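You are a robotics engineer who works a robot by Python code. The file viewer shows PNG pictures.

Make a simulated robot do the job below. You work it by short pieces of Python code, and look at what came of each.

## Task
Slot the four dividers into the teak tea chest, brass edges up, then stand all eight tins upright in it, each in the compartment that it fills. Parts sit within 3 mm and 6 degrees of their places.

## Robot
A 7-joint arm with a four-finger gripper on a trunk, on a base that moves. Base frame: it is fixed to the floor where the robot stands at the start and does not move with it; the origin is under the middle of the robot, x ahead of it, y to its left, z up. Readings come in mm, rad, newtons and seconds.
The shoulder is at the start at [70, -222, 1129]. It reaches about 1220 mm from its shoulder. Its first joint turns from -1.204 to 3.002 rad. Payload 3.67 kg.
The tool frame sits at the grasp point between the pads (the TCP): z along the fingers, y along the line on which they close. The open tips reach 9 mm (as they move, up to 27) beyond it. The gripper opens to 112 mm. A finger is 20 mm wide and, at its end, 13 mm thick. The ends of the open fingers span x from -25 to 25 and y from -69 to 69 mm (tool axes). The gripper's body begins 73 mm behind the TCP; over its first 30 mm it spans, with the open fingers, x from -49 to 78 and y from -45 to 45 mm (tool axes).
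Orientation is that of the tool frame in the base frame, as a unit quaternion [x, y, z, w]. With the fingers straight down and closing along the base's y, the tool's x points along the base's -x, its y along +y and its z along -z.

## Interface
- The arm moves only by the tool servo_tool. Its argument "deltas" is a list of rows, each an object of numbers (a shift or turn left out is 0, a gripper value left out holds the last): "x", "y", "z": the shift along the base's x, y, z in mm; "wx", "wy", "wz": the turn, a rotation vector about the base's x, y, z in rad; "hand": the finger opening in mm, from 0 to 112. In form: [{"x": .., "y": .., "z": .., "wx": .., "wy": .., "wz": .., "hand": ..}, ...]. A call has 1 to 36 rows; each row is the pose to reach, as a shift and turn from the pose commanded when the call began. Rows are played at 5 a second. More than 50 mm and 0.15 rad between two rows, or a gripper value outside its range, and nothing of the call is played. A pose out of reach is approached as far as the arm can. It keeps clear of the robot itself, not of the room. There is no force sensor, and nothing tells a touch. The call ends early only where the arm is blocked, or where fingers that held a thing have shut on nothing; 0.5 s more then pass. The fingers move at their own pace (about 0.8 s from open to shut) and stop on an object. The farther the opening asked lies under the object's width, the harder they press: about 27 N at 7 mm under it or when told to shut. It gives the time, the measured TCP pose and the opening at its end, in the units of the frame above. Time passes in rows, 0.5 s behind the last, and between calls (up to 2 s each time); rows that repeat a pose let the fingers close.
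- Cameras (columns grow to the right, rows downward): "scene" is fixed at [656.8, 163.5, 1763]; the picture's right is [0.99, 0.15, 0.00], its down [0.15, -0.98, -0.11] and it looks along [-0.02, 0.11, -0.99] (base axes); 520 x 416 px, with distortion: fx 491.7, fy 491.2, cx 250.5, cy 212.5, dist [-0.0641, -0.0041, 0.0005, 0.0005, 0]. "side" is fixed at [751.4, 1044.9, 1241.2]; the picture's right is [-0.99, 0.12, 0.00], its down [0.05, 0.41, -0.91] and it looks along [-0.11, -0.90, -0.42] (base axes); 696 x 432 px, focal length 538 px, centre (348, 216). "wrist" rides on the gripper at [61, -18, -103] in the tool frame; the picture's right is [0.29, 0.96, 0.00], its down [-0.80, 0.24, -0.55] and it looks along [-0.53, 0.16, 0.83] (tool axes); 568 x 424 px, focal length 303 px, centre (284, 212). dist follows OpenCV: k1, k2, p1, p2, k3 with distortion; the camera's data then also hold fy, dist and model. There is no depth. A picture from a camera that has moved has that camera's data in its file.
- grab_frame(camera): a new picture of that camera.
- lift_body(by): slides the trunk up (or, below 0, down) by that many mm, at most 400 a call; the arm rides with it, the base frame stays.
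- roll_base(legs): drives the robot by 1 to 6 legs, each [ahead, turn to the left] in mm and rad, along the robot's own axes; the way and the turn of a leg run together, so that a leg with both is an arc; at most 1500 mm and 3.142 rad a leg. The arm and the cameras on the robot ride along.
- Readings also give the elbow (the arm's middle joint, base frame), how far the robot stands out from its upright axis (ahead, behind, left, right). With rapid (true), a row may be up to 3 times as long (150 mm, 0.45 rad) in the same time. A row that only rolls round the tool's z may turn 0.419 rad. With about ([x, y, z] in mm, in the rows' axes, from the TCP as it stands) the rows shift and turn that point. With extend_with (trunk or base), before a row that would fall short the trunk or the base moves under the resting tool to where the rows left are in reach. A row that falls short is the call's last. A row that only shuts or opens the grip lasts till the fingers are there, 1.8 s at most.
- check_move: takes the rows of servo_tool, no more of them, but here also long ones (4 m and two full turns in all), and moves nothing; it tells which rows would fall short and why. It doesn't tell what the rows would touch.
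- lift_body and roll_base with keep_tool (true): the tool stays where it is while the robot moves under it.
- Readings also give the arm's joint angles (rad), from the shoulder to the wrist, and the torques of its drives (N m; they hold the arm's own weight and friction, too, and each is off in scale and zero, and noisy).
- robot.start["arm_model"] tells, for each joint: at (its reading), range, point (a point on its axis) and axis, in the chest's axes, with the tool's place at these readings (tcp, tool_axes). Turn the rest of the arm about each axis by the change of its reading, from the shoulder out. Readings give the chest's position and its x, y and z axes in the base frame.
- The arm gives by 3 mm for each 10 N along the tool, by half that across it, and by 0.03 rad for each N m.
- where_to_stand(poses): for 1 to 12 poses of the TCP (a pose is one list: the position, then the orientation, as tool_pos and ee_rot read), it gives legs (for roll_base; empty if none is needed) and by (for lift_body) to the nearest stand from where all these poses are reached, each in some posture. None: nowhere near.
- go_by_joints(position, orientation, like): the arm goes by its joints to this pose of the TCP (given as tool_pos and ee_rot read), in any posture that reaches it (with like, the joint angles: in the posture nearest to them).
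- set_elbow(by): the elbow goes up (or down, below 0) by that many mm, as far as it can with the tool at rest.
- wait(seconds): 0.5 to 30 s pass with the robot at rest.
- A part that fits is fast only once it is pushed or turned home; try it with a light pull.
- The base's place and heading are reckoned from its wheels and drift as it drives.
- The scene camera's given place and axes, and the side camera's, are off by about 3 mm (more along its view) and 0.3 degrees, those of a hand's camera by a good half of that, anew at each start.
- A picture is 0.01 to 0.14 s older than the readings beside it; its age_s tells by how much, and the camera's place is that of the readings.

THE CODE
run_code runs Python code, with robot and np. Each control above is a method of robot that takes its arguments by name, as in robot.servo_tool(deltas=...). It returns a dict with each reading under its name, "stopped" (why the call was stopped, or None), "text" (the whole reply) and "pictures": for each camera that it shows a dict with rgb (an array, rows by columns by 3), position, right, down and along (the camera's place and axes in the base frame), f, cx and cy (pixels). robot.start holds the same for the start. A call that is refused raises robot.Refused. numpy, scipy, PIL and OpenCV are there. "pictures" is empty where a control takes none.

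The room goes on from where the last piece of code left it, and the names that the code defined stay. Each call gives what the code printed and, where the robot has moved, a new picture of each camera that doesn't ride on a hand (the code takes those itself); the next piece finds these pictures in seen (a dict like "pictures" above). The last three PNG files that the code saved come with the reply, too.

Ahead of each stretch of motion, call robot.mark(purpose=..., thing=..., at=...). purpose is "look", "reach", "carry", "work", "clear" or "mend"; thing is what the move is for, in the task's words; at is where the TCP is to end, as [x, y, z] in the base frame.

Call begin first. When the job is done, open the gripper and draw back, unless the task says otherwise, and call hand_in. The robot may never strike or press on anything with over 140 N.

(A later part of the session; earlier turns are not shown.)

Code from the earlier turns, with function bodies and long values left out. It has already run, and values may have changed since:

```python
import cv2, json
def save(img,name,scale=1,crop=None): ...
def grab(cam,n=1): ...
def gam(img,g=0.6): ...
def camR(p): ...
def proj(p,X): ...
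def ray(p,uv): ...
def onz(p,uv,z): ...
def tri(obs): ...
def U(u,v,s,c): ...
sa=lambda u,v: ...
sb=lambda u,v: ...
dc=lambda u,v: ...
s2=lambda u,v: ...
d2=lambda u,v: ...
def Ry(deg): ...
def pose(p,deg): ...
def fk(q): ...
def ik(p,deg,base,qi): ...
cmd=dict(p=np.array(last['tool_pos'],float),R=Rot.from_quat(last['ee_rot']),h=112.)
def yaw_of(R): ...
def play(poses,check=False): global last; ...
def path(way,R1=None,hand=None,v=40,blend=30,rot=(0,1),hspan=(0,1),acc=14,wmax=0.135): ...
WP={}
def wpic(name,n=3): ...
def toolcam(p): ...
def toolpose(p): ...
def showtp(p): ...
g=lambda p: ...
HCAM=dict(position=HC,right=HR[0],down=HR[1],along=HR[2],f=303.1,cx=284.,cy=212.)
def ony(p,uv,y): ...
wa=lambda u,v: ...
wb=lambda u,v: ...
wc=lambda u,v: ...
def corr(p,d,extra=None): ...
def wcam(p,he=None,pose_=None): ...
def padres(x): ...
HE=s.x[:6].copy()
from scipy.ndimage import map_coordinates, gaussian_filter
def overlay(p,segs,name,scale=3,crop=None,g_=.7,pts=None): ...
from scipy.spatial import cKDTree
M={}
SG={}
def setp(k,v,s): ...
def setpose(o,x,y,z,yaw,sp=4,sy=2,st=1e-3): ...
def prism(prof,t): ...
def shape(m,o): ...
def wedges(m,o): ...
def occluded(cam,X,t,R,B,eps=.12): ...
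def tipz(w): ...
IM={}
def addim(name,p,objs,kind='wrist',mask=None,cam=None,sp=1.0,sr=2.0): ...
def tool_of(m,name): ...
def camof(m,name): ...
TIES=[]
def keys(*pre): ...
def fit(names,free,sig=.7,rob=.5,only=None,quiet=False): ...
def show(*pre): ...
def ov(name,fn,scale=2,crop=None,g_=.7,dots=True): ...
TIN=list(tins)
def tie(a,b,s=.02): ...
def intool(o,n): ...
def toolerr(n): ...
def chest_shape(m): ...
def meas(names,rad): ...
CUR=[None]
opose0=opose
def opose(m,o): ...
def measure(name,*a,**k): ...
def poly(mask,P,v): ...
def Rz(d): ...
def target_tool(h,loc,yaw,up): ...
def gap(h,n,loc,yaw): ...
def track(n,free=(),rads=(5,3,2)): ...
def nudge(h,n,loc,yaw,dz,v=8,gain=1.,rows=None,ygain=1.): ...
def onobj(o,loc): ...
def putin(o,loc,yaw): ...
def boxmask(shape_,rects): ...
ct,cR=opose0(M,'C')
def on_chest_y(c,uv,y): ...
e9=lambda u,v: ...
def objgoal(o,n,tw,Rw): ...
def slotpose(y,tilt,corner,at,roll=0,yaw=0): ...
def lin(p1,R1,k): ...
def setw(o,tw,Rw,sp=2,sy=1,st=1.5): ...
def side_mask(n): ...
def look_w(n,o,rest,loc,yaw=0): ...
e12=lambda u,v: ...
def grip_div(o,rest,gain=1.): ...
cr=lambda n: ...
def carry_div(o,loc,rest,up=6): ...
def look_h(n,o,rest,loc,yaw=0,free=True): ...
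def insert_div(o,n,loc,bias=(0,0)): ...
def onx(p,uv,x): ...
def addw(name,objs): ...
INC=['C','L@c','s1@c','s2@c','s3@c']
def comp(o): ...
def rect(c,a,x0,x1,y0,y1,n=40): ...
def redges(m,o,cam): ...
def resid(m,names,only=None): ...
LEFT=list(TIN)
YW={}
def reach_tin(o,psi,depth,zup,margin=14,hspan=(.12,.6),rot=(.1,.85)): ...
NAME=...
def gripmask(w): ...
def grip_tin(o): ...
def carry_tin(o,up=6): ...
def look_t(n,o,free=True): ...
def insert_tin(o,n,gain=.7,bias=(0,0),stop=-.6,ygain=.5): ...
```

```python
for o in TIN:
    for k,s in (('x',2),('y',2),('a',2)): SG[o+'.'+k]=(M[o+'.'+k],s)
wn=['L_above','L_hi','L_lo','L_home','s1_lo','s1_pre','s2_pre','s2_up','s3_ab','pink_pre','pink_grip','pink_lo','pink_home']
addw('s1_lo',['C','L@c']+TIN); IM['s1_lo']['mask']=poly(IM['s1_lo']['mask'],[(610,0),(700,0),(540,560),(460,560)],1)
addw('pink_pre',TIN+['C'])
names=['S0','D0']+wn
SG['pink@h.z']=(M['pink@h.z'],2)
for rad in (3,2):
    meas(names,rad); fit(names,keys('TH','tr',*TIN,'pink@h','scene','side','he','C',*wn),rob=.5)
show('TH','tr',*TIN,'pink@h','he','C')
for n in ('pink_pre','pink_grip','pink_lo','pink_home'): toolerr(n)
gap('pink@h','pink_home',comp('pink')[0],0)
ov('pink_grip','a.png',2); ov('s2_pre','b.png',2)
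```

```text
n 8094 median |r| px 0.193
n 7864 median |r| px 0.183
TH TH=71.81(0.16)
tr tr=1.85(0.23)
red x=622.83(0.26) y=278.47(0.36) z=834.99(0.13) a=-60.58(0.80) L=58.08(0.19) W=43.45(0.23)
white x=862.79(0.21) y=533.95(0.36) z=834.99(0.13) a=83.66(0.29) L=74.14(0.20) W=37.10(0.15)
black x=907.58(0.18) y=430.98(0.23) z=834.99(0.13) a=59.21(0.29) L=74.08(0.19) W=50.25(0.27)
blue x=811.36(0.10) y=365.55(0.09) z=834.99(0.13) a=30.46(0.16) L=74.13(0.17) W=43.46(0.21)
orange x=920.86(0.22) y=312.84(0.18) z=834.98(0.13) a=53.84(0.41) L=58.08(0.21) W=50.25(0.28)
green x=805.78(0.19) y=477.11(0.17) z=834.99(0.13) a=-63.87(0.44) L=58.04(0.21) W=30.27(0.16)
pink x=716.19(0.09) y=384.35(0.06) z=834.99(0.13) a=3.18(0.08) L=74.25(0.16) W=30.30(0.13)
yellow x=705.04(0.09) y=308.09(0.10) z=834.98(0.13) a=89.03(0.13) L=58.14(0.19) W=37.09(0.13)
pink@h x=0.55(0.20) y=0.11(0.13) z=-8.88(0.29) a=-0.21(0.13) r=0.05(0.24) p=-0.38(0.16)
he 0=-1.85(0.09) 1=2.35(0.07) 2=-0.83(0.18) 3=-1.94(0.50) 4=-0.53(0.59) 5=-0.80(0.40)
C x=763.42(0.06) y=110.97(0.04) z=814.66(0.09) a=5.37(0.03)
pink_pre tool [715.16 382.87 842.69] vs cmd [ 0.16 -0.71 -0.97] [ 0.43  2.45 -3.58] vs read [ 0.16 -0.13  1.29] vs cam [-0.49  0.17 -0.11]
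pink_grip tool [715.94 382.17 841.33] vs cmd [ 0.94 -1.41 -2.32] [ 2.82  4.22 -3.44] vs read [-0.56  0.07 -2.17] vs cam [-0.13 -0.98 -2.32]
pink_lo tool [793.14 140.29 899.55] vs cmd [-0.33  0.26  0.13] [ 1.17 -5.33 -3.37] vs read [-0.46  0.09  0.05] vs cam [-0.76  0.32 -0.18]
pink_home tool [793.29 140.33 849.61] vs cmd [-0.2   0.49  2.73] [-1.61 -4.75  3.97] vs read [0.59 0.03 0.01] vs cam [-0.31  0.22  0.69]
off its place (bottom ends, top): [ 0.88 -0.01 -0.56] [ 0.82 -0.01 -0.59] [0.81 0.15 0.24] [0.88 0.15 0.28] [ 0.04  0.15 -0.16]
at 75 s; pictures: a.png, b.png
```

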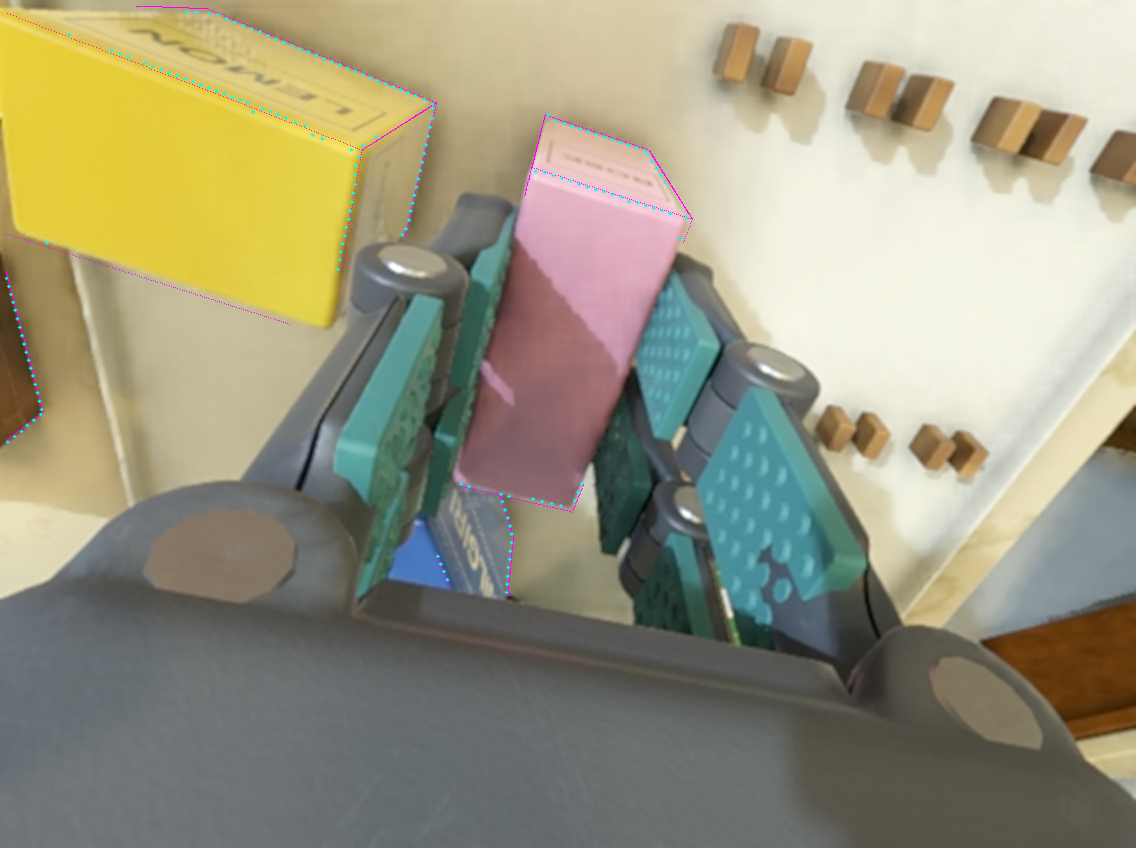

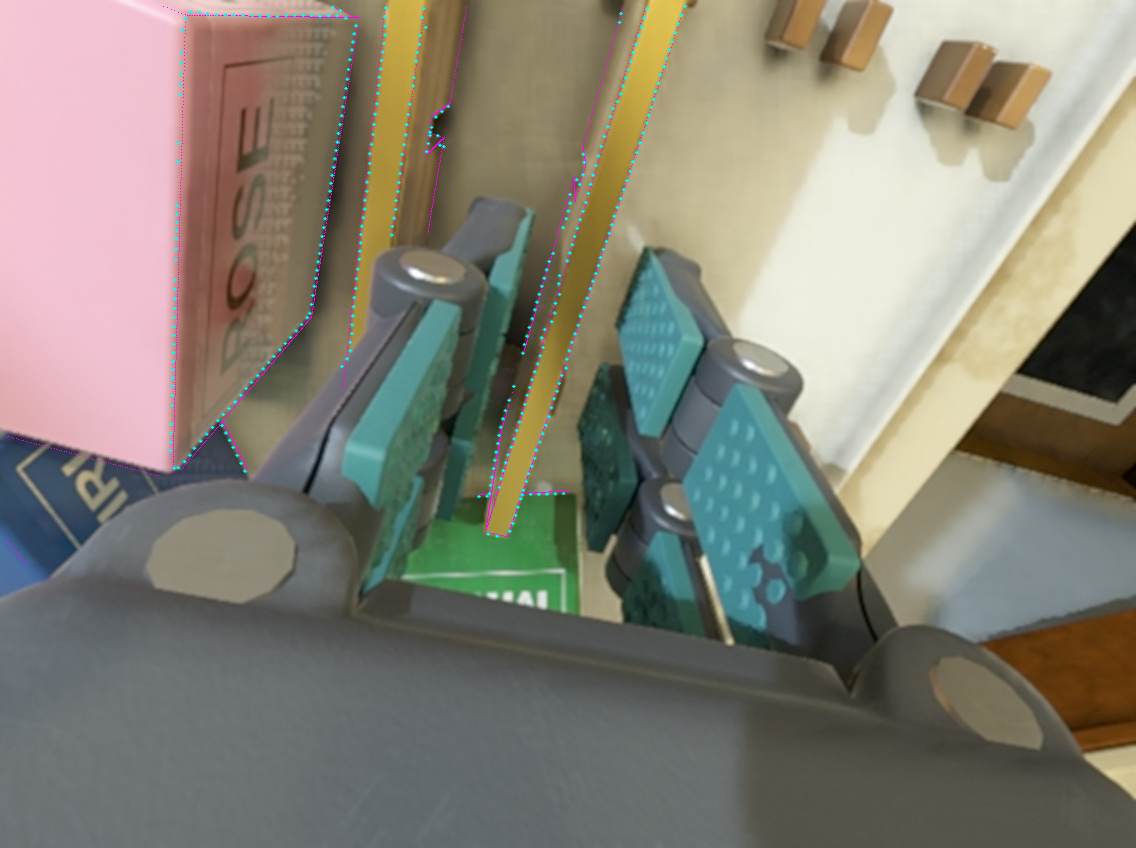

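```python
def measure(name,rad=3,minsep=2.6,thr=5,step=4):
    CUR[0]=name; I=IM[name]; c=camof(M,name); h,w=I['mask'].shape; S=[]
    for o in I['objs']:
        E=wedges(M,o); E2=redges(M,o,c['position'])[0] if o.split('@')[0] in TIN else E
        for j,((a,b),(a2,b2)) in enumerate(zip(E,E2)):
            n=int(np.linalg.norm(b-a)/.4)+2; f=np.linspace(0,1,n); S.append((o,j,f,a+np.outer(f,b-a),a2+np.outer(f,b2-a2),np.linalg.norm(b-a)))
    X=np.concatenate([s[3] for s in S]); vis=(X-c['position'])@c['along']>20
    for o in I['objs']: vis&=~occluded(c['position'],X,*opose(M,o),shape(M,o)[1])
    uv=proj(c,np.concatenate([s[4] for s in S])); vis&=(uv[:,0]>3)&(uv[:,0]<w-3)&(uv[:,1]>3)&(uv[:,1]<h-3)
    ii=np.clip(uv,0,[w-1,h-1]).astype(int); vis&=~I['mask'][ii[:,1],ii[:,0]]
    eid=np.concatenate([np.full(len(s[2]),k) for k,s in enumerate(S)]); 
    tan=np.concatenate([np.gradient(uv[eid==k],axis=0) for k in range(len(S))]); tan/=np.linalg.norm(tan,axis=1)[:,None]+1e-12
    vi=np.where(vis)[0]; I['obs']={}; I['vis']=uv[vi]
    if not len(vi): return
    tree=cKDTree(uv[vi]); obs={}
    for k,(o,j,f,_,_,Le) in enumerate(S):
        idx=np.where(eid==k)[0]; lastp=None; tin=o.split('@')[0] in TIN
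        for n_,i in enumerate(idx):
            if not vis[i] or min(np.linalg.norm(uv[i]-uv[idx[0]]),np.linalg.norm(uv[i]-uv[idx[-1]]))<1.4: continue
            if tin and min(f[n_],1-f[n_])*Le<2.5: continue
            if lastp is not None and np.linalg.norm(uv[i]-lastp)<(step/2 if '@h' in o else step): continue
            nb=vi[tree.query_ball_point(uv[i],2*rad+1)]; nb=nb[(eid[nb]!=k)&(abs(tan[nb]@tan[i])>.8)]
            nr=np.array([-tan[i,1],tan[i,0]]); dd=(uv[nb]-uv[i]); dd=dd[abs(dd@tan[i])<1.]@nr
            if len(dd) and abs(dd).min()<minsep: continue
            lo=max([-rad]+[x/2 for x in dd if x<0]); hi=min([rad]+[x/2 for x in dd if x>0]); lastp=uv[i]
            sN=np.arange(lo-.75,hi+.76,.25); G=uv[i]+sN[:,None,None]*nr+np.array([-1.2,0,1.2])[None,:,None]*tan[i]-.5
            prof=np.stack([map_coordinates(I['sm'][...,ch],[G[...,1],G[...,0]],order=1,mode='nearest').mean(1) for ch in range(3)],-1)
            gr=np.linalg.norm(prof[4:]-prof[:-4],axis=1); sc=sN[2:-2]; m_=int(np.argmax(gr))
            if m_==0 or m_==len(gr)-1 or gr[m_]<thr: continue
            wg=np.clip(gr-.75*gr[m_],0,None)*(abs(sc-sc[m_])<1.6); off=(wg*sc).sum()/wg.sum()
            obs.setdefault(o,[]).append((j,f[n_],*(uv[i]+off*nr),*nr,min(1,gr[m_]/20)))
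    I['obs']={o:np.array(v) for o,v in obs.items()}
TIES.clear()
for o in TIN:
    for k,s in (('x',.5),('y',.5),('a',.5)): SG[o+'.'+k]=(M[o+'.'+k],s)
meas(['pink_lo','pink_in','pink_home'],2); fit(['pink_lo','pink_in','pink_home'],keys('pink_lo','pink_in','pink_home','pink@h',*INC[1:]))
gap('pink@h','pink_home',comp('pink')[0],0); show('pink@h')
for o in TIN: print(o,*comp(o))
def release_tin(o,extra=10,up=1.5):
    w=M[o+'.L'] if YW[o]%180 else M[o+'.W']
    robot.mark(purpose='clear',thing=NAME[o]+' tin',at=[float(cmd['p'][0]),float(cmd['p'][1]),895.])
    CUR[0]=o+'_home'; t,R=opose(M,o+'@h')
    r=play([(cmd['p']+[0,0,up],cmd['R'],w+extra)])
    setpose(o+'@c',t[0],t[1],M['C.z']-M['cd']+M['TH'],M['C.a'],sp=.7,sy=.8); INC.append(o+'@c')
release_tin('pink')
d,e=reach_tin('blue',M['blue.a']-90,18,903,hspan=(.14,.65),rot=(.14,.82))
```

```text
n 2341 median |r| px 0.189
off its place (bottom ends, top): [ 0.67 -0.05 -0.32] [ 0.63 -0.05 -0.41] [0.62 0.07 0.16] [0.67 0.07 0.25] [ 0.1   0.22 -0.08]
pink@h x=0.62(0.11) y=0.07(0.08) z=-8.85(0.12) a=-0.26(0.10) r=-0.05(0.19) p=-0.19(0.10)
red [-40.92  70.93  26.23] [1.01 0.96]
white [ 33.14 -73.97  26.23] [0.76 1.09]
black [ 33.06 -22.14  26.23] [0.86 1.31]
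blue [32.92 70.93 26.23] [0.97 0.95]
orange [-40.78 -22.14  26.23] [1.15 1.31]
green [-40.85  26.27  26.23] [1.09 1.09]
pink [32.99 26.27 26.23] [0.85 1.07]
yellow [-40.7  -73.97  26.23] [1.19 1.1 ]
t 75.6 rows 1 stopped None pos [792.7, 139.8, 849.2] err [-0.79 -0.04  0.82] rot err mrad [-2.   -0.1  -1.59] w 40.3
  q [1.888, 1.065, 1.061, 2.066, 1.597, 1.302, -1.672] tau [34.74, -10.02, 18.73, 1.45, -0.09, 0.04, 0.03] trunk [-577.0, 263.0]
t 79.5 rows 17 stopped None pos [811.0, 365.3, 838.8] err [ 0.24  0.65 -1.2 ] rot err mrad [-0.25 -4.47  0.96] w 88.5
  q [1.815, 0.609, 1.1, 1.695, 1.735, 1.225, -0.49] tau [47.34, -4.29, 19.28, -0.42, -0.05, 0.27, -0.03] trunk [-577.0, 263.0]
n 345 median |r| px 0.243
blue_pre tool [810.43 365.21 839.95] vs cmd [-0.33  0.56 -0.05] [-0.95 -3.53  0.34] vs read [-0.57 -0.09  1.15] vs cam [-0.45  0.02  0.56]
n 345 median |r| px 0.244
blue_pre tool [810.44 365.34 839.85] vs cmd [-0.33  0.69 -0.15] [-1.35 -3.8  -0.32] vs read [-0.56  0.04  1.05] vs cam [-0.45  0.14  0.47]
blue x=811.33(0.09) y=365.78(0.11) z=834.99(0.13) a=30.49(0.17) L=74.13(0.17) W=43.46(0.21)
blue in tool [-0.06  0.98  4.87] yaw,pitch,roll [90.05  0.15  0.18]
at 79 s; pictures: scene, side, a.png
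```

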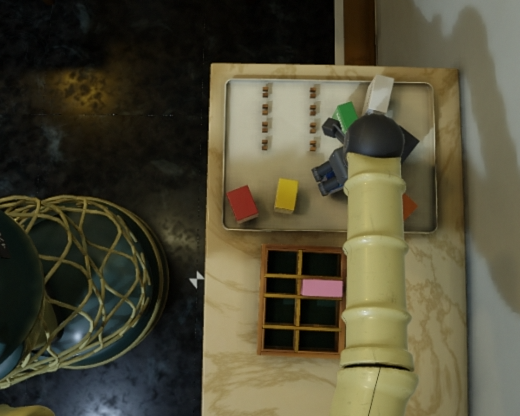

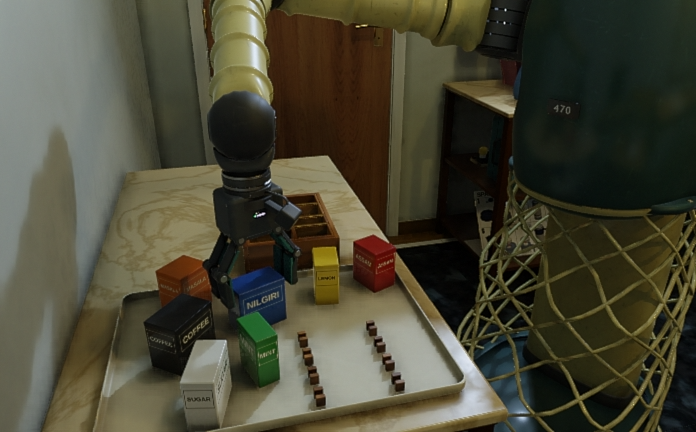

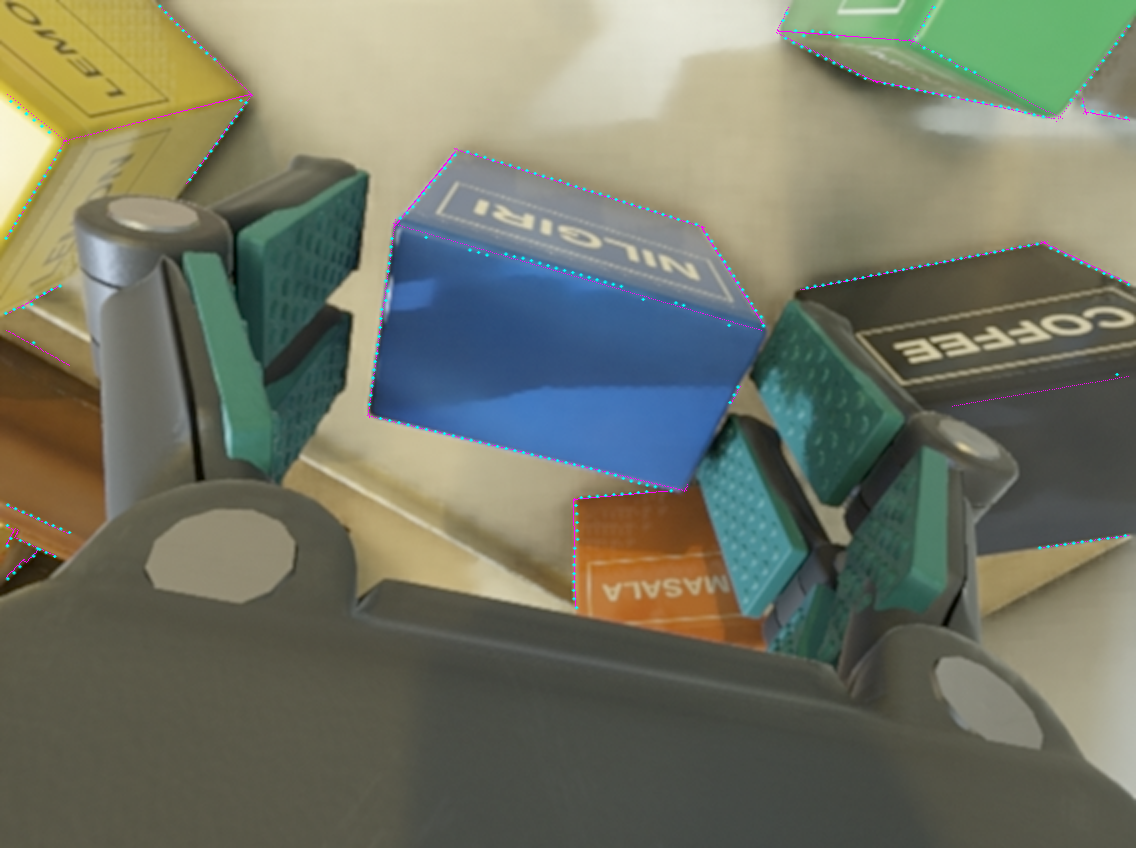

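```python
if grip_tin('blue'): d=carry_tin('blue')
```

```text
blue in tool [-0.06  0.98  4.87] yaw,pitch,roll [90.05  0.15  0.18]
t 80.0 rows 1 stopped None pos [811.4, 365.0, 838.6] err [ 0.64  0.35 -1.4 ] rot err mrad [ 0.74 -2.73  0.96] w 73.7
  q [1.815, 0.609, 1.1, 1.695, 1.735, 1.225, -0.49] tau [47.32, -4.15, 19.51, -0.57, 0.0, 0.16, 0.04] trunk [-577.0, 263.0]
n 423 median |r| px 0.165
blue_grip tool [810.77 364.94 839.87] vs cmd [ 0.    0.28 -0.13] [-0.16 -3.34  0.74] vs read [-0.63 -0.06  1.27] vs cam [-0.37 -0.07  0.63]
blue@h x=-0.05(0.17) y=0.61(0.16) z=-4.84(0.20) a=90.02(0.14) r=0.42(0.16) p=-0.22(0.20)
width 73.7 model 74.13080693322568
t 82.9 rows 13 stopped None pos [791.1, 183.6, 897.5] err [ 2.38 -0.41  0.19] rot err mrad [-7.   -1.74 -0.36] w 73.7
  q [2.002, 0.958, 1.012, 2.03, 1.705, 1.295, -0.077] tau [38.01, -12.16, 19.18, 0.06, -0.14, 0.1, 0.1] trunk [-577.0, 263.0]
clearance [0.97 0.95]
n 592 median |r| px 0.264
blue_lo tool [789.38 183.81 896.39] vs cmd [ 0.65 -0.2  -0.92] [-2.16 -2.2  -1.31] vs read [-1.72  0.21 -1.11] vs cam [-0.5  -0.16 -0.63]
blue@h x=-0.48(0.18) y=0.18(0.20) z=-3.30(0.22) a=89.95(0.11) r=0.70(0.13) p=0.37(0.22)
held fit 214 0.15096030508732278
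off its place (bottom ends, top): [-0.42  0.42 52.17] [-0.28  0.42 52.59] [-0.28  0.19 52.24] [-0.42  0.2  51.82] [-0.01 -0.39 52.2 ]
at 83 s; pictures: scene, side, c.png, a.png, b.png
```

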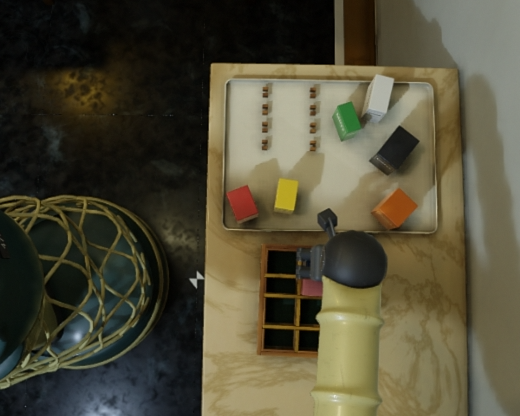

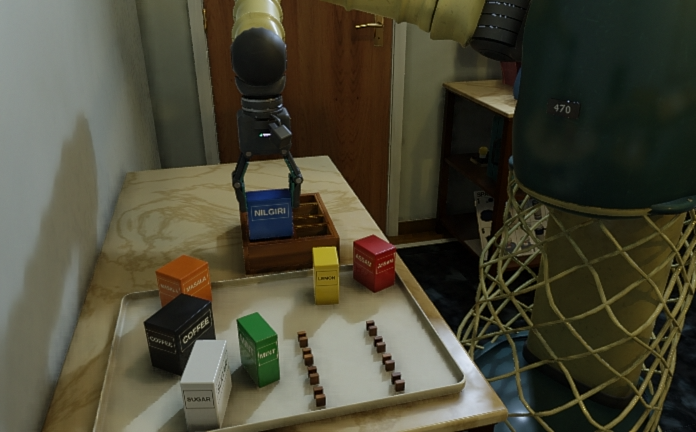

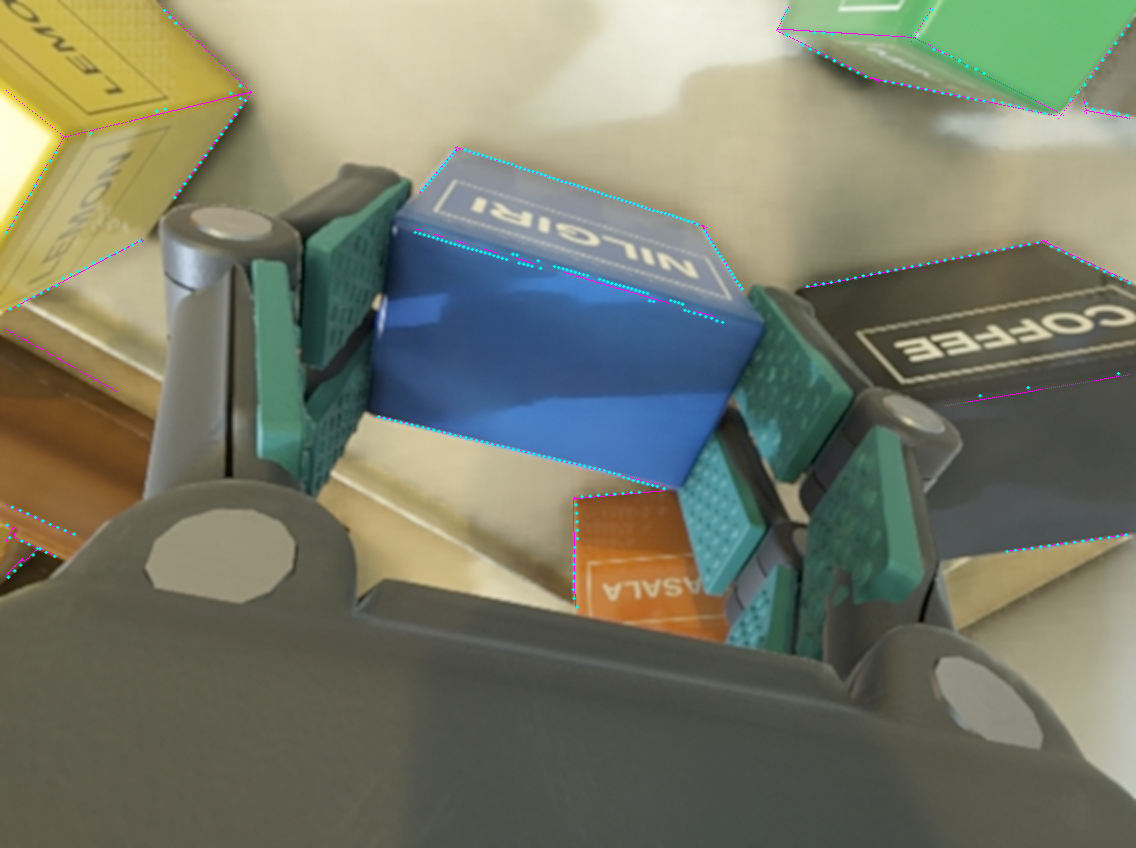

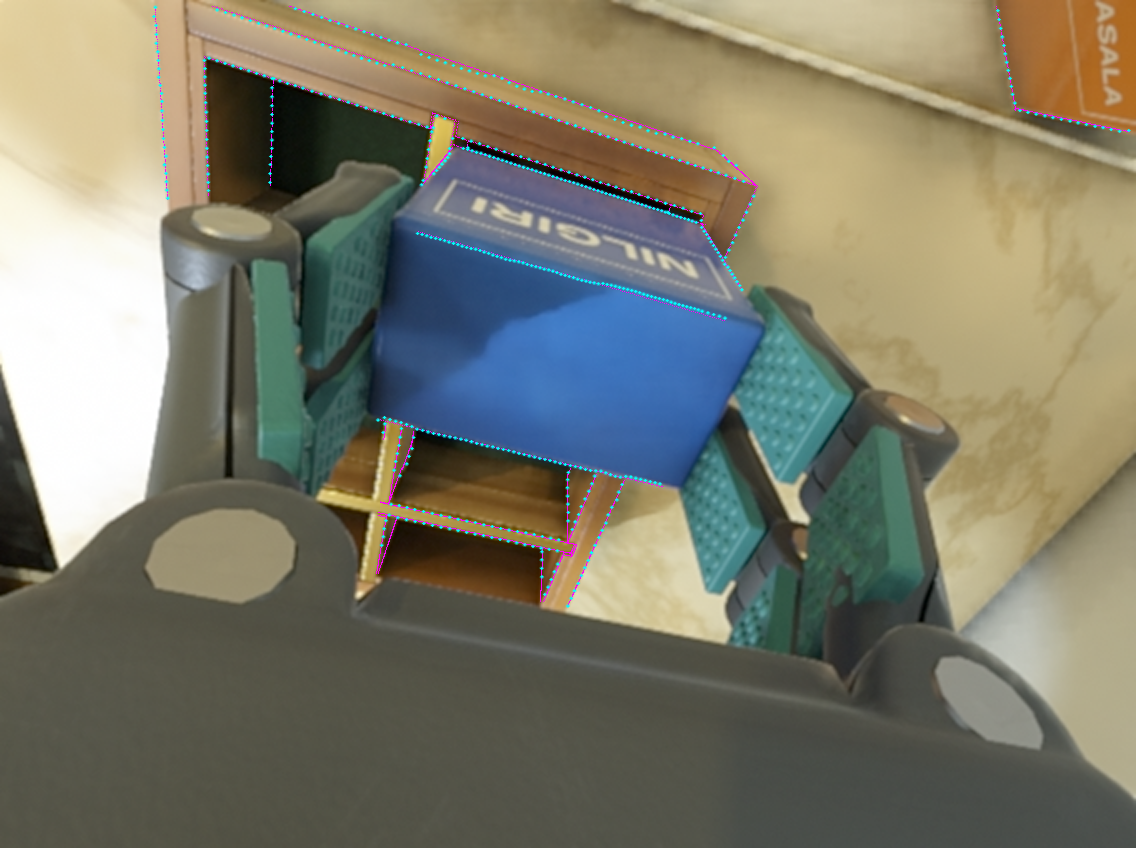

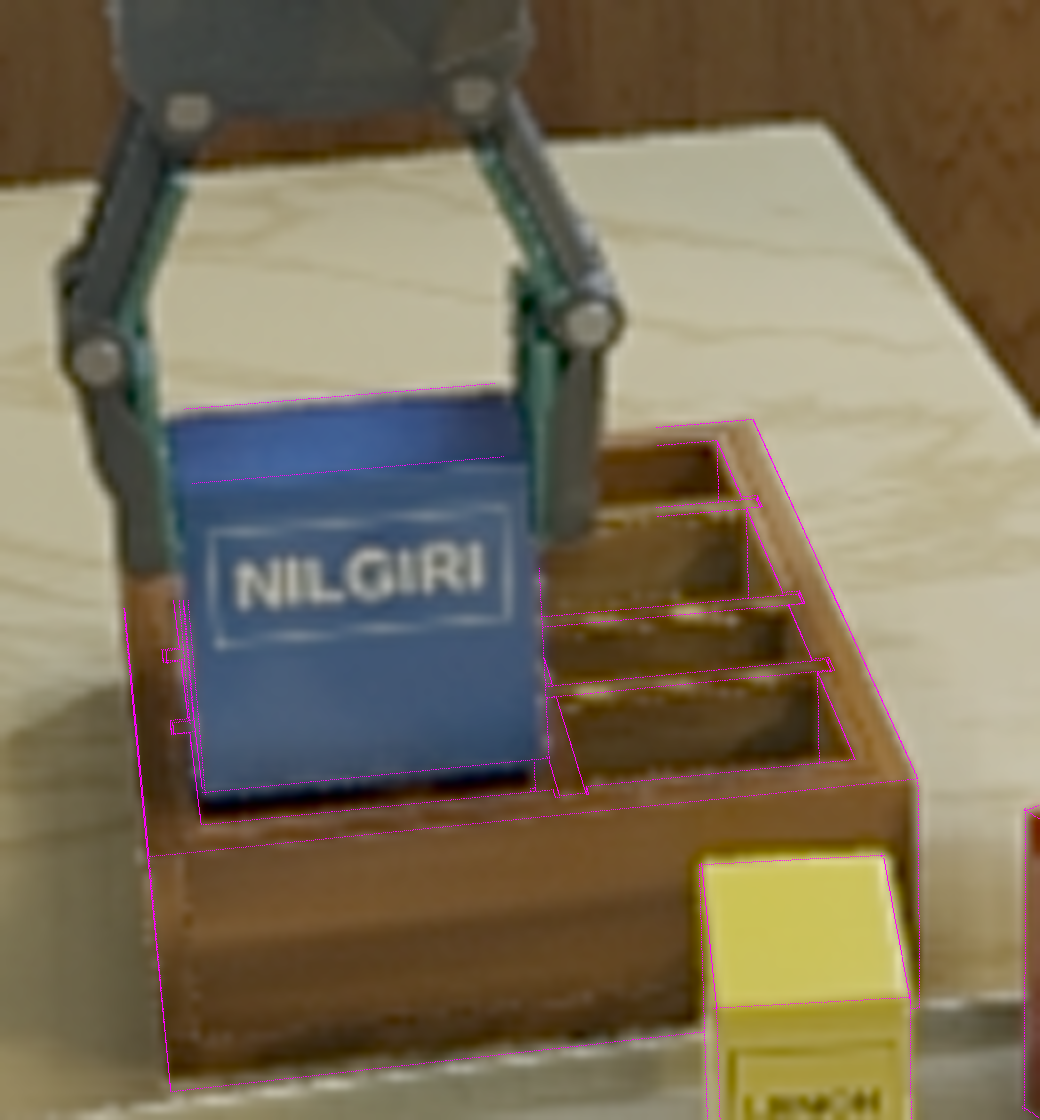

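```python
def held_prior(o,n):
    d,e=intool(o,n); h=o+'@h'
    setpose(h,-d[0],.2,-d[2],YW[o],sp=.4,sy=.15); setp(h+'.z',-d[2],.1); setp(h+'.y',.2,.15)
    if YW[o]%180: setp(h+'.r',e[2],.1); setp(h+'.p',0,.3)
    else: setp(h+'.p',e[1],.1); setp(h+'.r',0,.3)
def grip_tin(o):
    d,e=intool(o,o+'_pre'); w=M[o+'.L'] if YW[o]%180 else M[o+'.W']
    pg=cmd['p']+cmd['R'].apply([0,(d[1]-.2)*.6 if abs(d[1]-.2)>1.3 else 0,0])
    r=play([(pg,cmd['R'],w-9)]*(1 if np.allclose(pg,cmd['p']) else 2))
    n=o+'_grip'; wpic(n); LEFT.remove(o); h=o+'@h'; held_prior(o,o+'_pre')
    addw(n,[h]+LEFT+INC); track(n,[h],(4,3,2)); show(h); ov(n,'c.png',2); print('width',r['width'],'model',w)
    return abs(r['width']-w)<4
held_prior('blue','blue_grip')
for rad in (3,2): meas(['blue_lo'],rad); fit(['blue_lo'],keys('blue@h','blue_lo'),only=['blue@h']+INC)
show('blue@h'); d=gap('blue@h','blue_lo',comp('blue')[0],0)
if abs(d[:4,:2]).max()<.75: d=insert_tin('blue','blue_lo',gain=.6,ygain=0)
```

```text
blue in tool [0.45 0.9  4.89] yaw,pitch,roll [89.99  0.16  0.1 ]
n 497 median |r| px 0.202
n 464 median |r| px 0.18
blue@h x=-0.72(0.10) y=0.16(0.13) z=-4.87(0.10) a=89.91(0.10) r=0.20(0.09) p=-0.01(0.19)
off its place (bottom ends, top): [ 0.02  0.05 50.54] [ 0.18  0.05 50.58] [ 0.18 -0.23 50.71] [ 0.02 -0.23 50.67] [-0.03 -0.15 50.63]
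off its place (bottom ends, top): [ 0.02  0.05 50.54] [ 0.18  0.05 50.58] [ 0.18 -0.23 50.71] [ 0.02 -0.23 50.67] [-0.03 -0.15 50.63]
correction [-0.06  0.05  0.  ] 0.0
t 83.8 rows 3 stopped None pos [789.0, 184.0, 888.4] err [ 0.34 -0.06 -0.27] rot err mrad [-4.04 -4.44 -1.84] w 73.7
  q [1.993, 0.955, 1.007, 2.03, 1.693, 1.283, -0.073] tau [37.48, -12.05, 19.67, 1.03, -0.07, 0.02, 0.08] trunk [-577.0, 263.0]
n 498 median |r| px 0.325
blue_in tool [788.78 184.65 887.91] vs cmd [ 0.12  0.59 -0.77] [-0.9  -3.88 -1.26] vs read [-0.22  0.65 -0.49] vs cam [-0.22  0.36 -0.63]
held fit 99 0.8730972043576791
off its place (bottom ends, top): [-0.38  1.02 41.95] [-0.26  1.02 42.05] [-0.26  0.82 42.34] [-0.38  0.82 42.24] [-0.6   0.76 42.15]
lag -0.920554883545492 -0.7654217199327604 held res 0.8730972043576791
at 84 s; pictures: scene, side, a.png, b.png
```

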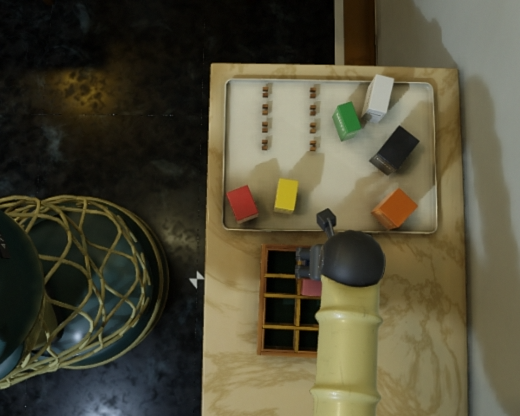

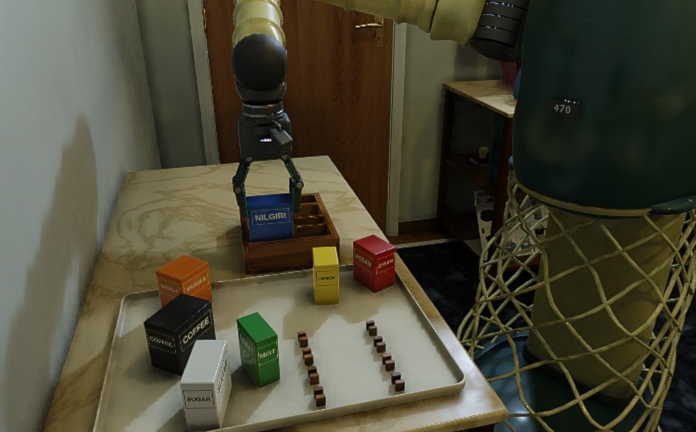

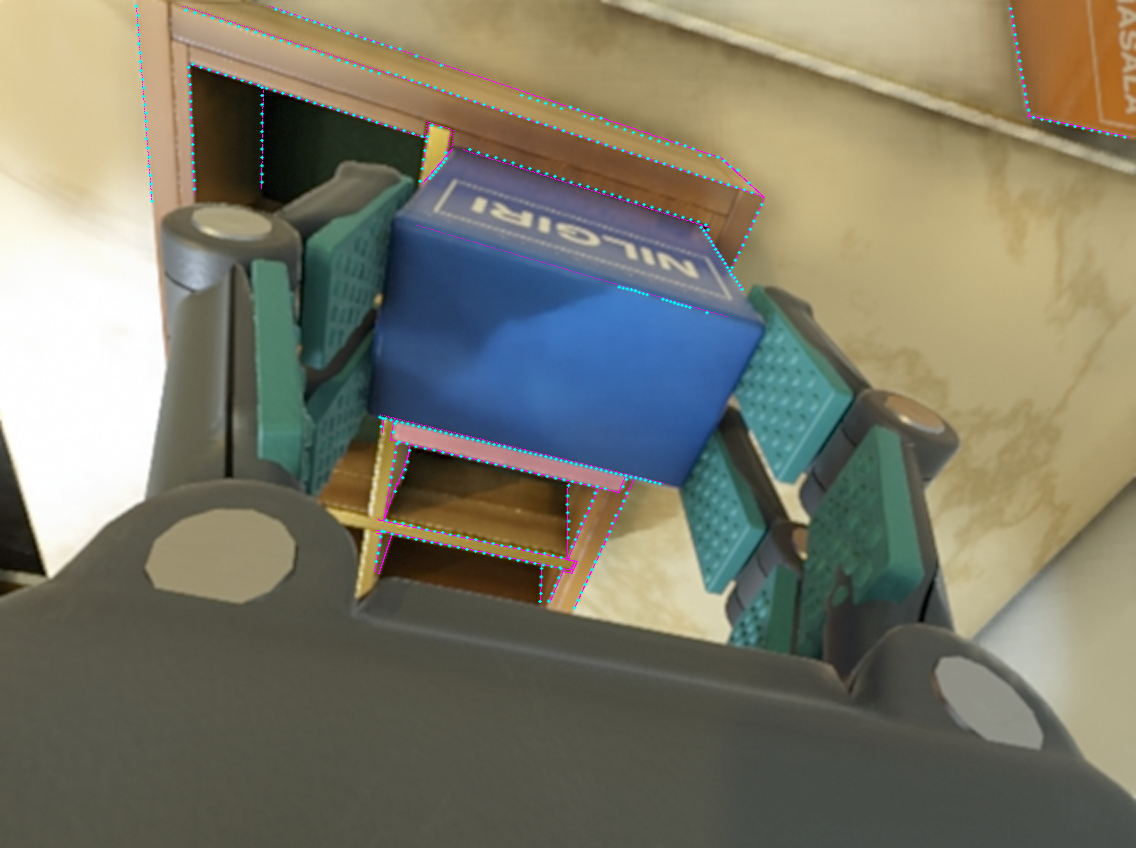

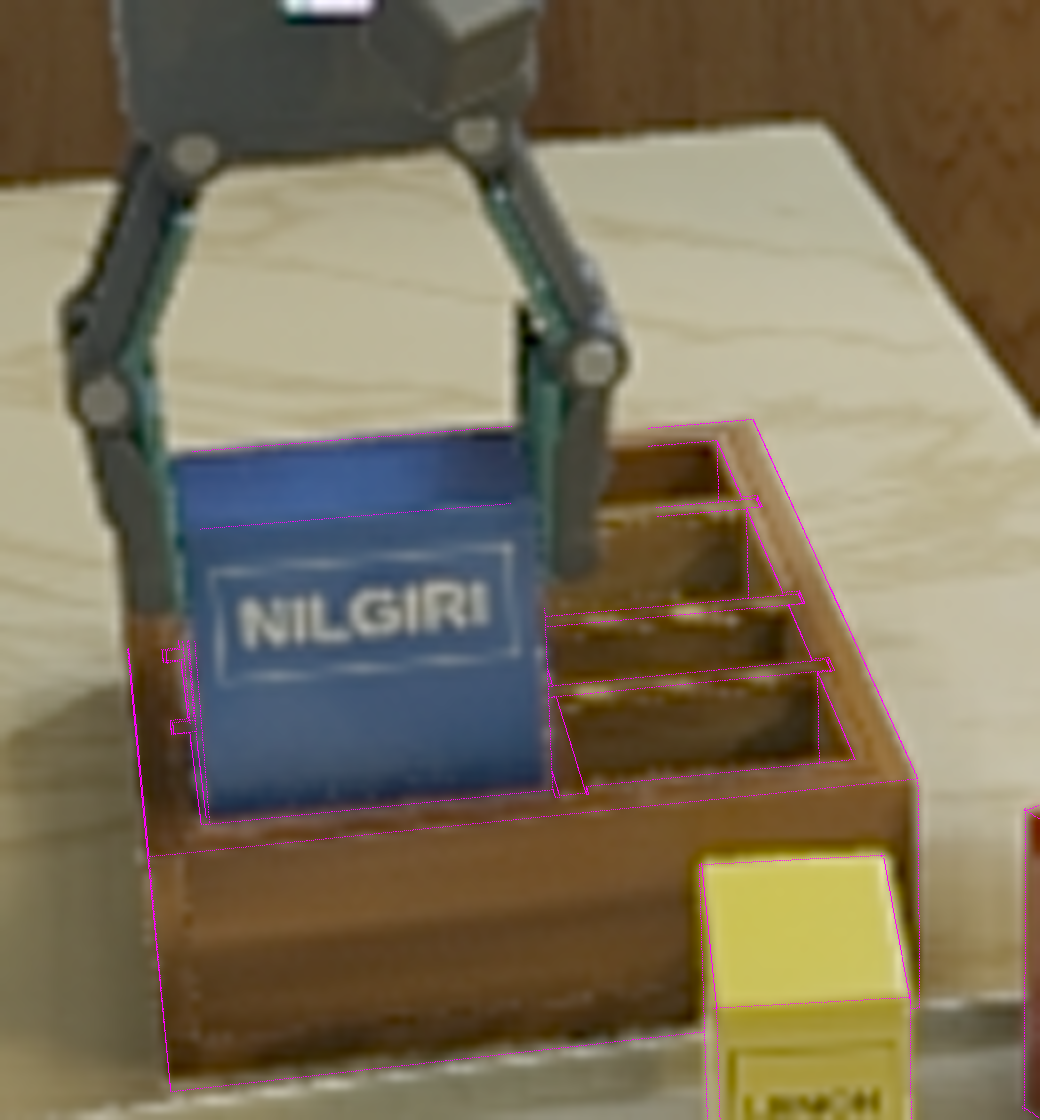

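```python
def slip(o,n1,n2):
    """shift (px) of the held tin's printed near face between two wrist pictures"""
    h=o+'@h'; CUR[0]=n1; t,R=opose(M,h); R=R@Rz(-YW[o]); a,b=(M[o+'.W']/2,M[o+'.L']/2) if YW[o]%180 else (M[o+'.L']/2,M[o+'.W']/2)
    yy,zz=np.meshgrid(np.linspace(-b+2,b-2,80),np.linspace(-7,-42,40)); X=np.stack([np.full(yy.shape,-a),yy,zz],-1)@R.T+t
    uv=proj(camof(M,n1),X)-.5; G1,G2=g(WP[n1]),g(WP[n2]); A=map_coordinates(G1,[uv[...,1],uv[...,0]],order=1); A=A-gaussian_filter(A,5); best=(-1,)
    for du in np.arange(-3,3.01,.25):
        for dv in np.arange(-3,3.01,.25):
            B=map_coordinates(G2,[uv[...,1]+dv,uv[...,0]+du],order=1); B=B-gaussian_filter(B,5); best=max(best,(float(np.corrcoef(A.ravel(),B.ravel())[0,1]),float(du),float(dv)))
    print('slip',best); return best
def lower_tin(o,d,stop=-.6):
    dv=np.array([0,0,-d[4,2]+stop])-cR@np.r_[(d[:4,:2].mean(0)*.7+d[4,:2]*.3)*.7,0]
    r=play(path([cmd['p']+dv],v=11,acc=4)); return look_t(o+'_home',o,free=False)
def insert_tin(o,n,gain=.7,bias=(0,0),stop=-.6,ygain=.5):
    h=o+'@h'; loc=comp(o)[0]; d=gap(h,n,loc,0); dz=d[:4,2].max()-M['cd']+3.5
    rows=nudge(h,n,loc,0,dz,gain=gain,ygain=ygain,rows=3); rows=[(p+[bias[0],bias[1],0],R,g_) for p,R,g_ in rows]
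    r=play(rows); d=look_t(o+'_in',o,free=False); s=slip(o,n,o+'_in')
    if d[:4,2].max()<M['cd']-2.2 and s[0]>.7 and np.hypot(s[1],s[2])<.6: d=lower_tin(o,d,stop)
    return d
slip('blue','blue_grip','blue_lo'); s=slip('blue','blue_lo','blue_in')
if np.hypot(s[1],s[2])<.6: d=lower_tin('blue',d)
```

```text
slip (0.9791591937497385, 0.0, 0.0)
slip (0.9916194387903319, 0.0, 0.0)
t 85.5 rows 7 stopped None pos [789.7, 183.2, 847.0] err [ 0.71 -0.28  1.07] rot err mrad [-4.04 -4.44 -1.84] w 73.7
  q [1.936, 0.949, 0.99, 2.026, 1.639, 1.237, -0.059] tau [38.14, -10.23, 19.96, 0.93, -0.07, 0.17, 0.1] trunk [-577.0, 263.0]
n 438 median |r| px 0.288
blue_home tool [788.85 182.76 846.98] vs cmd [-0.15 -0.71  1.05] [-0.34 -3.39 -3.17] vs read [-0.85 -0.44 -0.02] vs cam [-0.5  -0.63  0.46]
held fit 15 0.04606881303938542
off its place (bottom ends, top): [-0.56 -0.74  1.03] [-0.36 -0.74  1.15] [-0.36 -1.09  1.41] [-0.56 -1.09  1.28] [-0.71 -1.12  1.22]
at 86 s; pictures: scene, side, a.png, b.png
```

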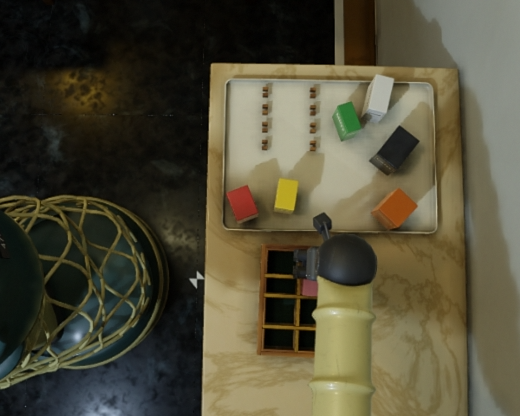

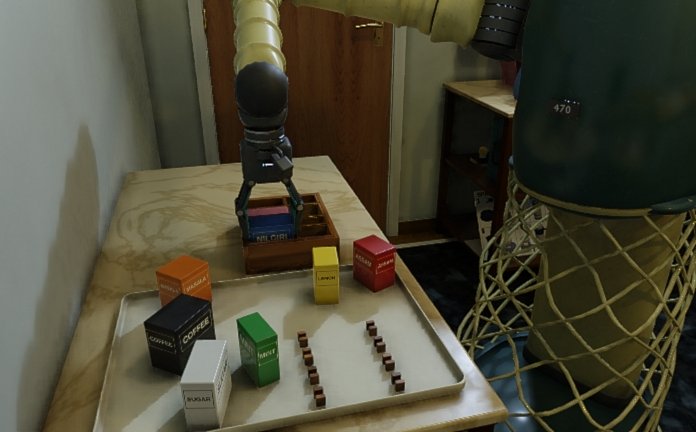

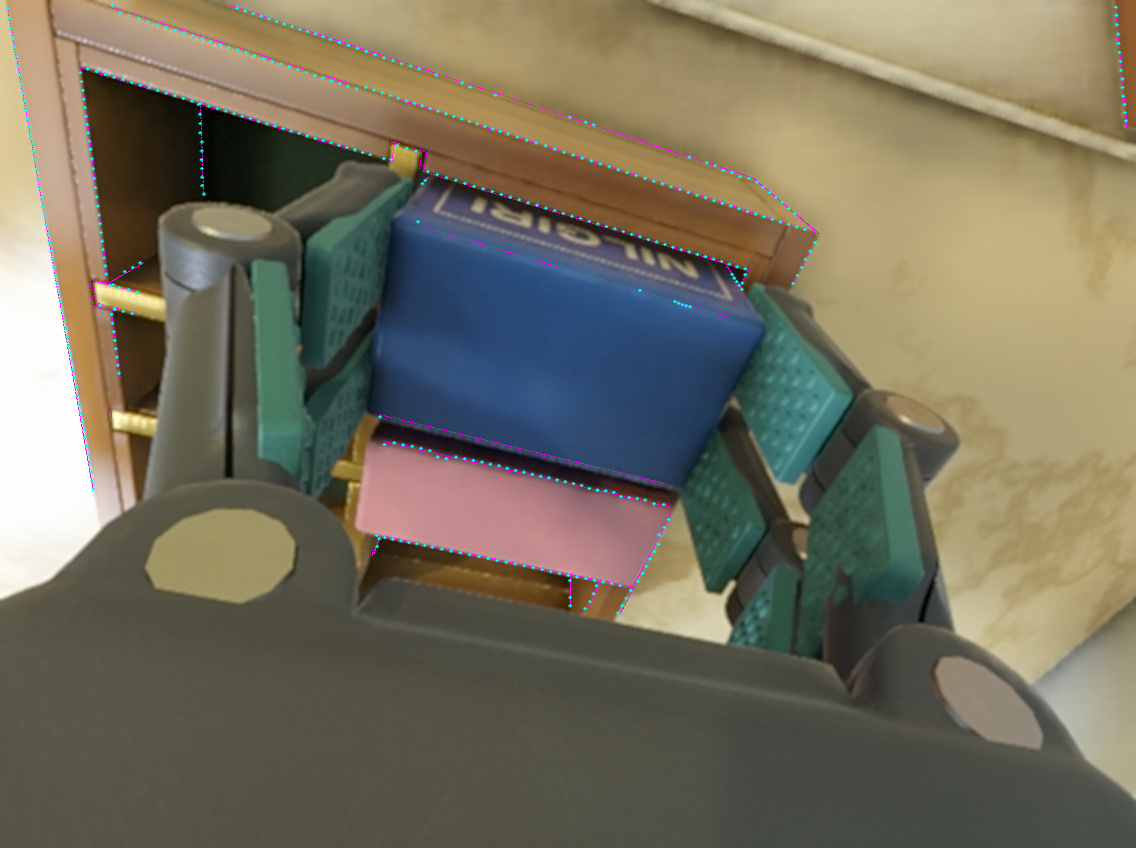

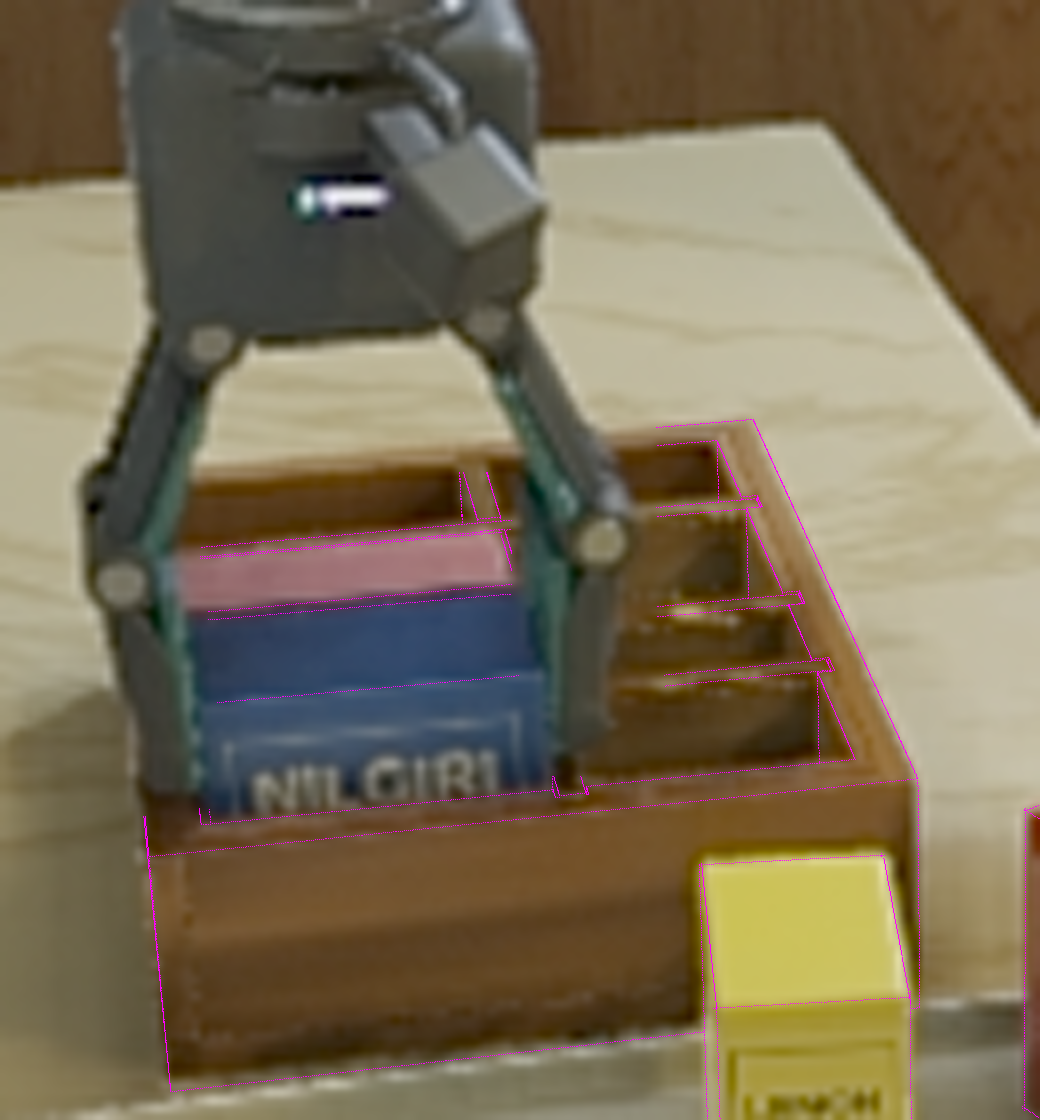

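```python
release_tin('blue',extra=13,up=-.8)
d,e=reach_tin('white',M['white.a']-90,18,900,margin=13,rot=(.1,.85))
```

```text
t 86.1 rows 1 stopped None pos [789.7, 183.2, 845.3] err [ 0.71 -0.28  0.17] rot err mrad [-2.69 -2.96 -1.84] w 87.3
  q [1.934, 0.949, 0.991, 2.023, 1.641, 1.236, -0.061] tau [38.22, -10.62, 18.48, 2.29, 0.03, 0.14, 0.11] trunk [-577.0, 263.0]
t 90.3 rows 19 stopped None pos [861.1, 534.3, 840.4] err [-1.09  1.25  0.4 ] rot err mrad [ 1.89 -2.11 -1.37] w 87.3
  q [1.689, 0.293, 1.208, 1.18, 1.806, 1.312, -1.593] tau [55.09, -1.05, 17.1, -1.37, -0.09, 0.08, 0.09] trunk [-577.0, 263.0]
n 196 median |r| px 0.131
white_pre tool [860.75 533.88 840.17] vs cmd [-1.44  0.83  0.18] [ 1.86 -2.17 -0.37] vs read [-0.35 -0.42 -0.23] vs cam [-1.07 -0.12 -0.19]
n 203 median |r| px 0.145
white_pre tool [860.86 533.81 840.16] vs cmd [-1.33  0.76  0.16] [ 2.1  -2.27 -1.13] vs read [-0.24 -0.49 -0.24] vs cam [-0.96 -0.19 -0.2 ]
white x=862.93(0.10) y=533.88(0.12) z=834.99(0.13) a=83.65(0.15) L=74.14(0.20) W=37.10(0.15)
white in tool [-2.04  0.29  5.17] yaw,pitch,roll [90.06  0.13  0.12]
at 90 s; pictures: scene, side, a.png
```

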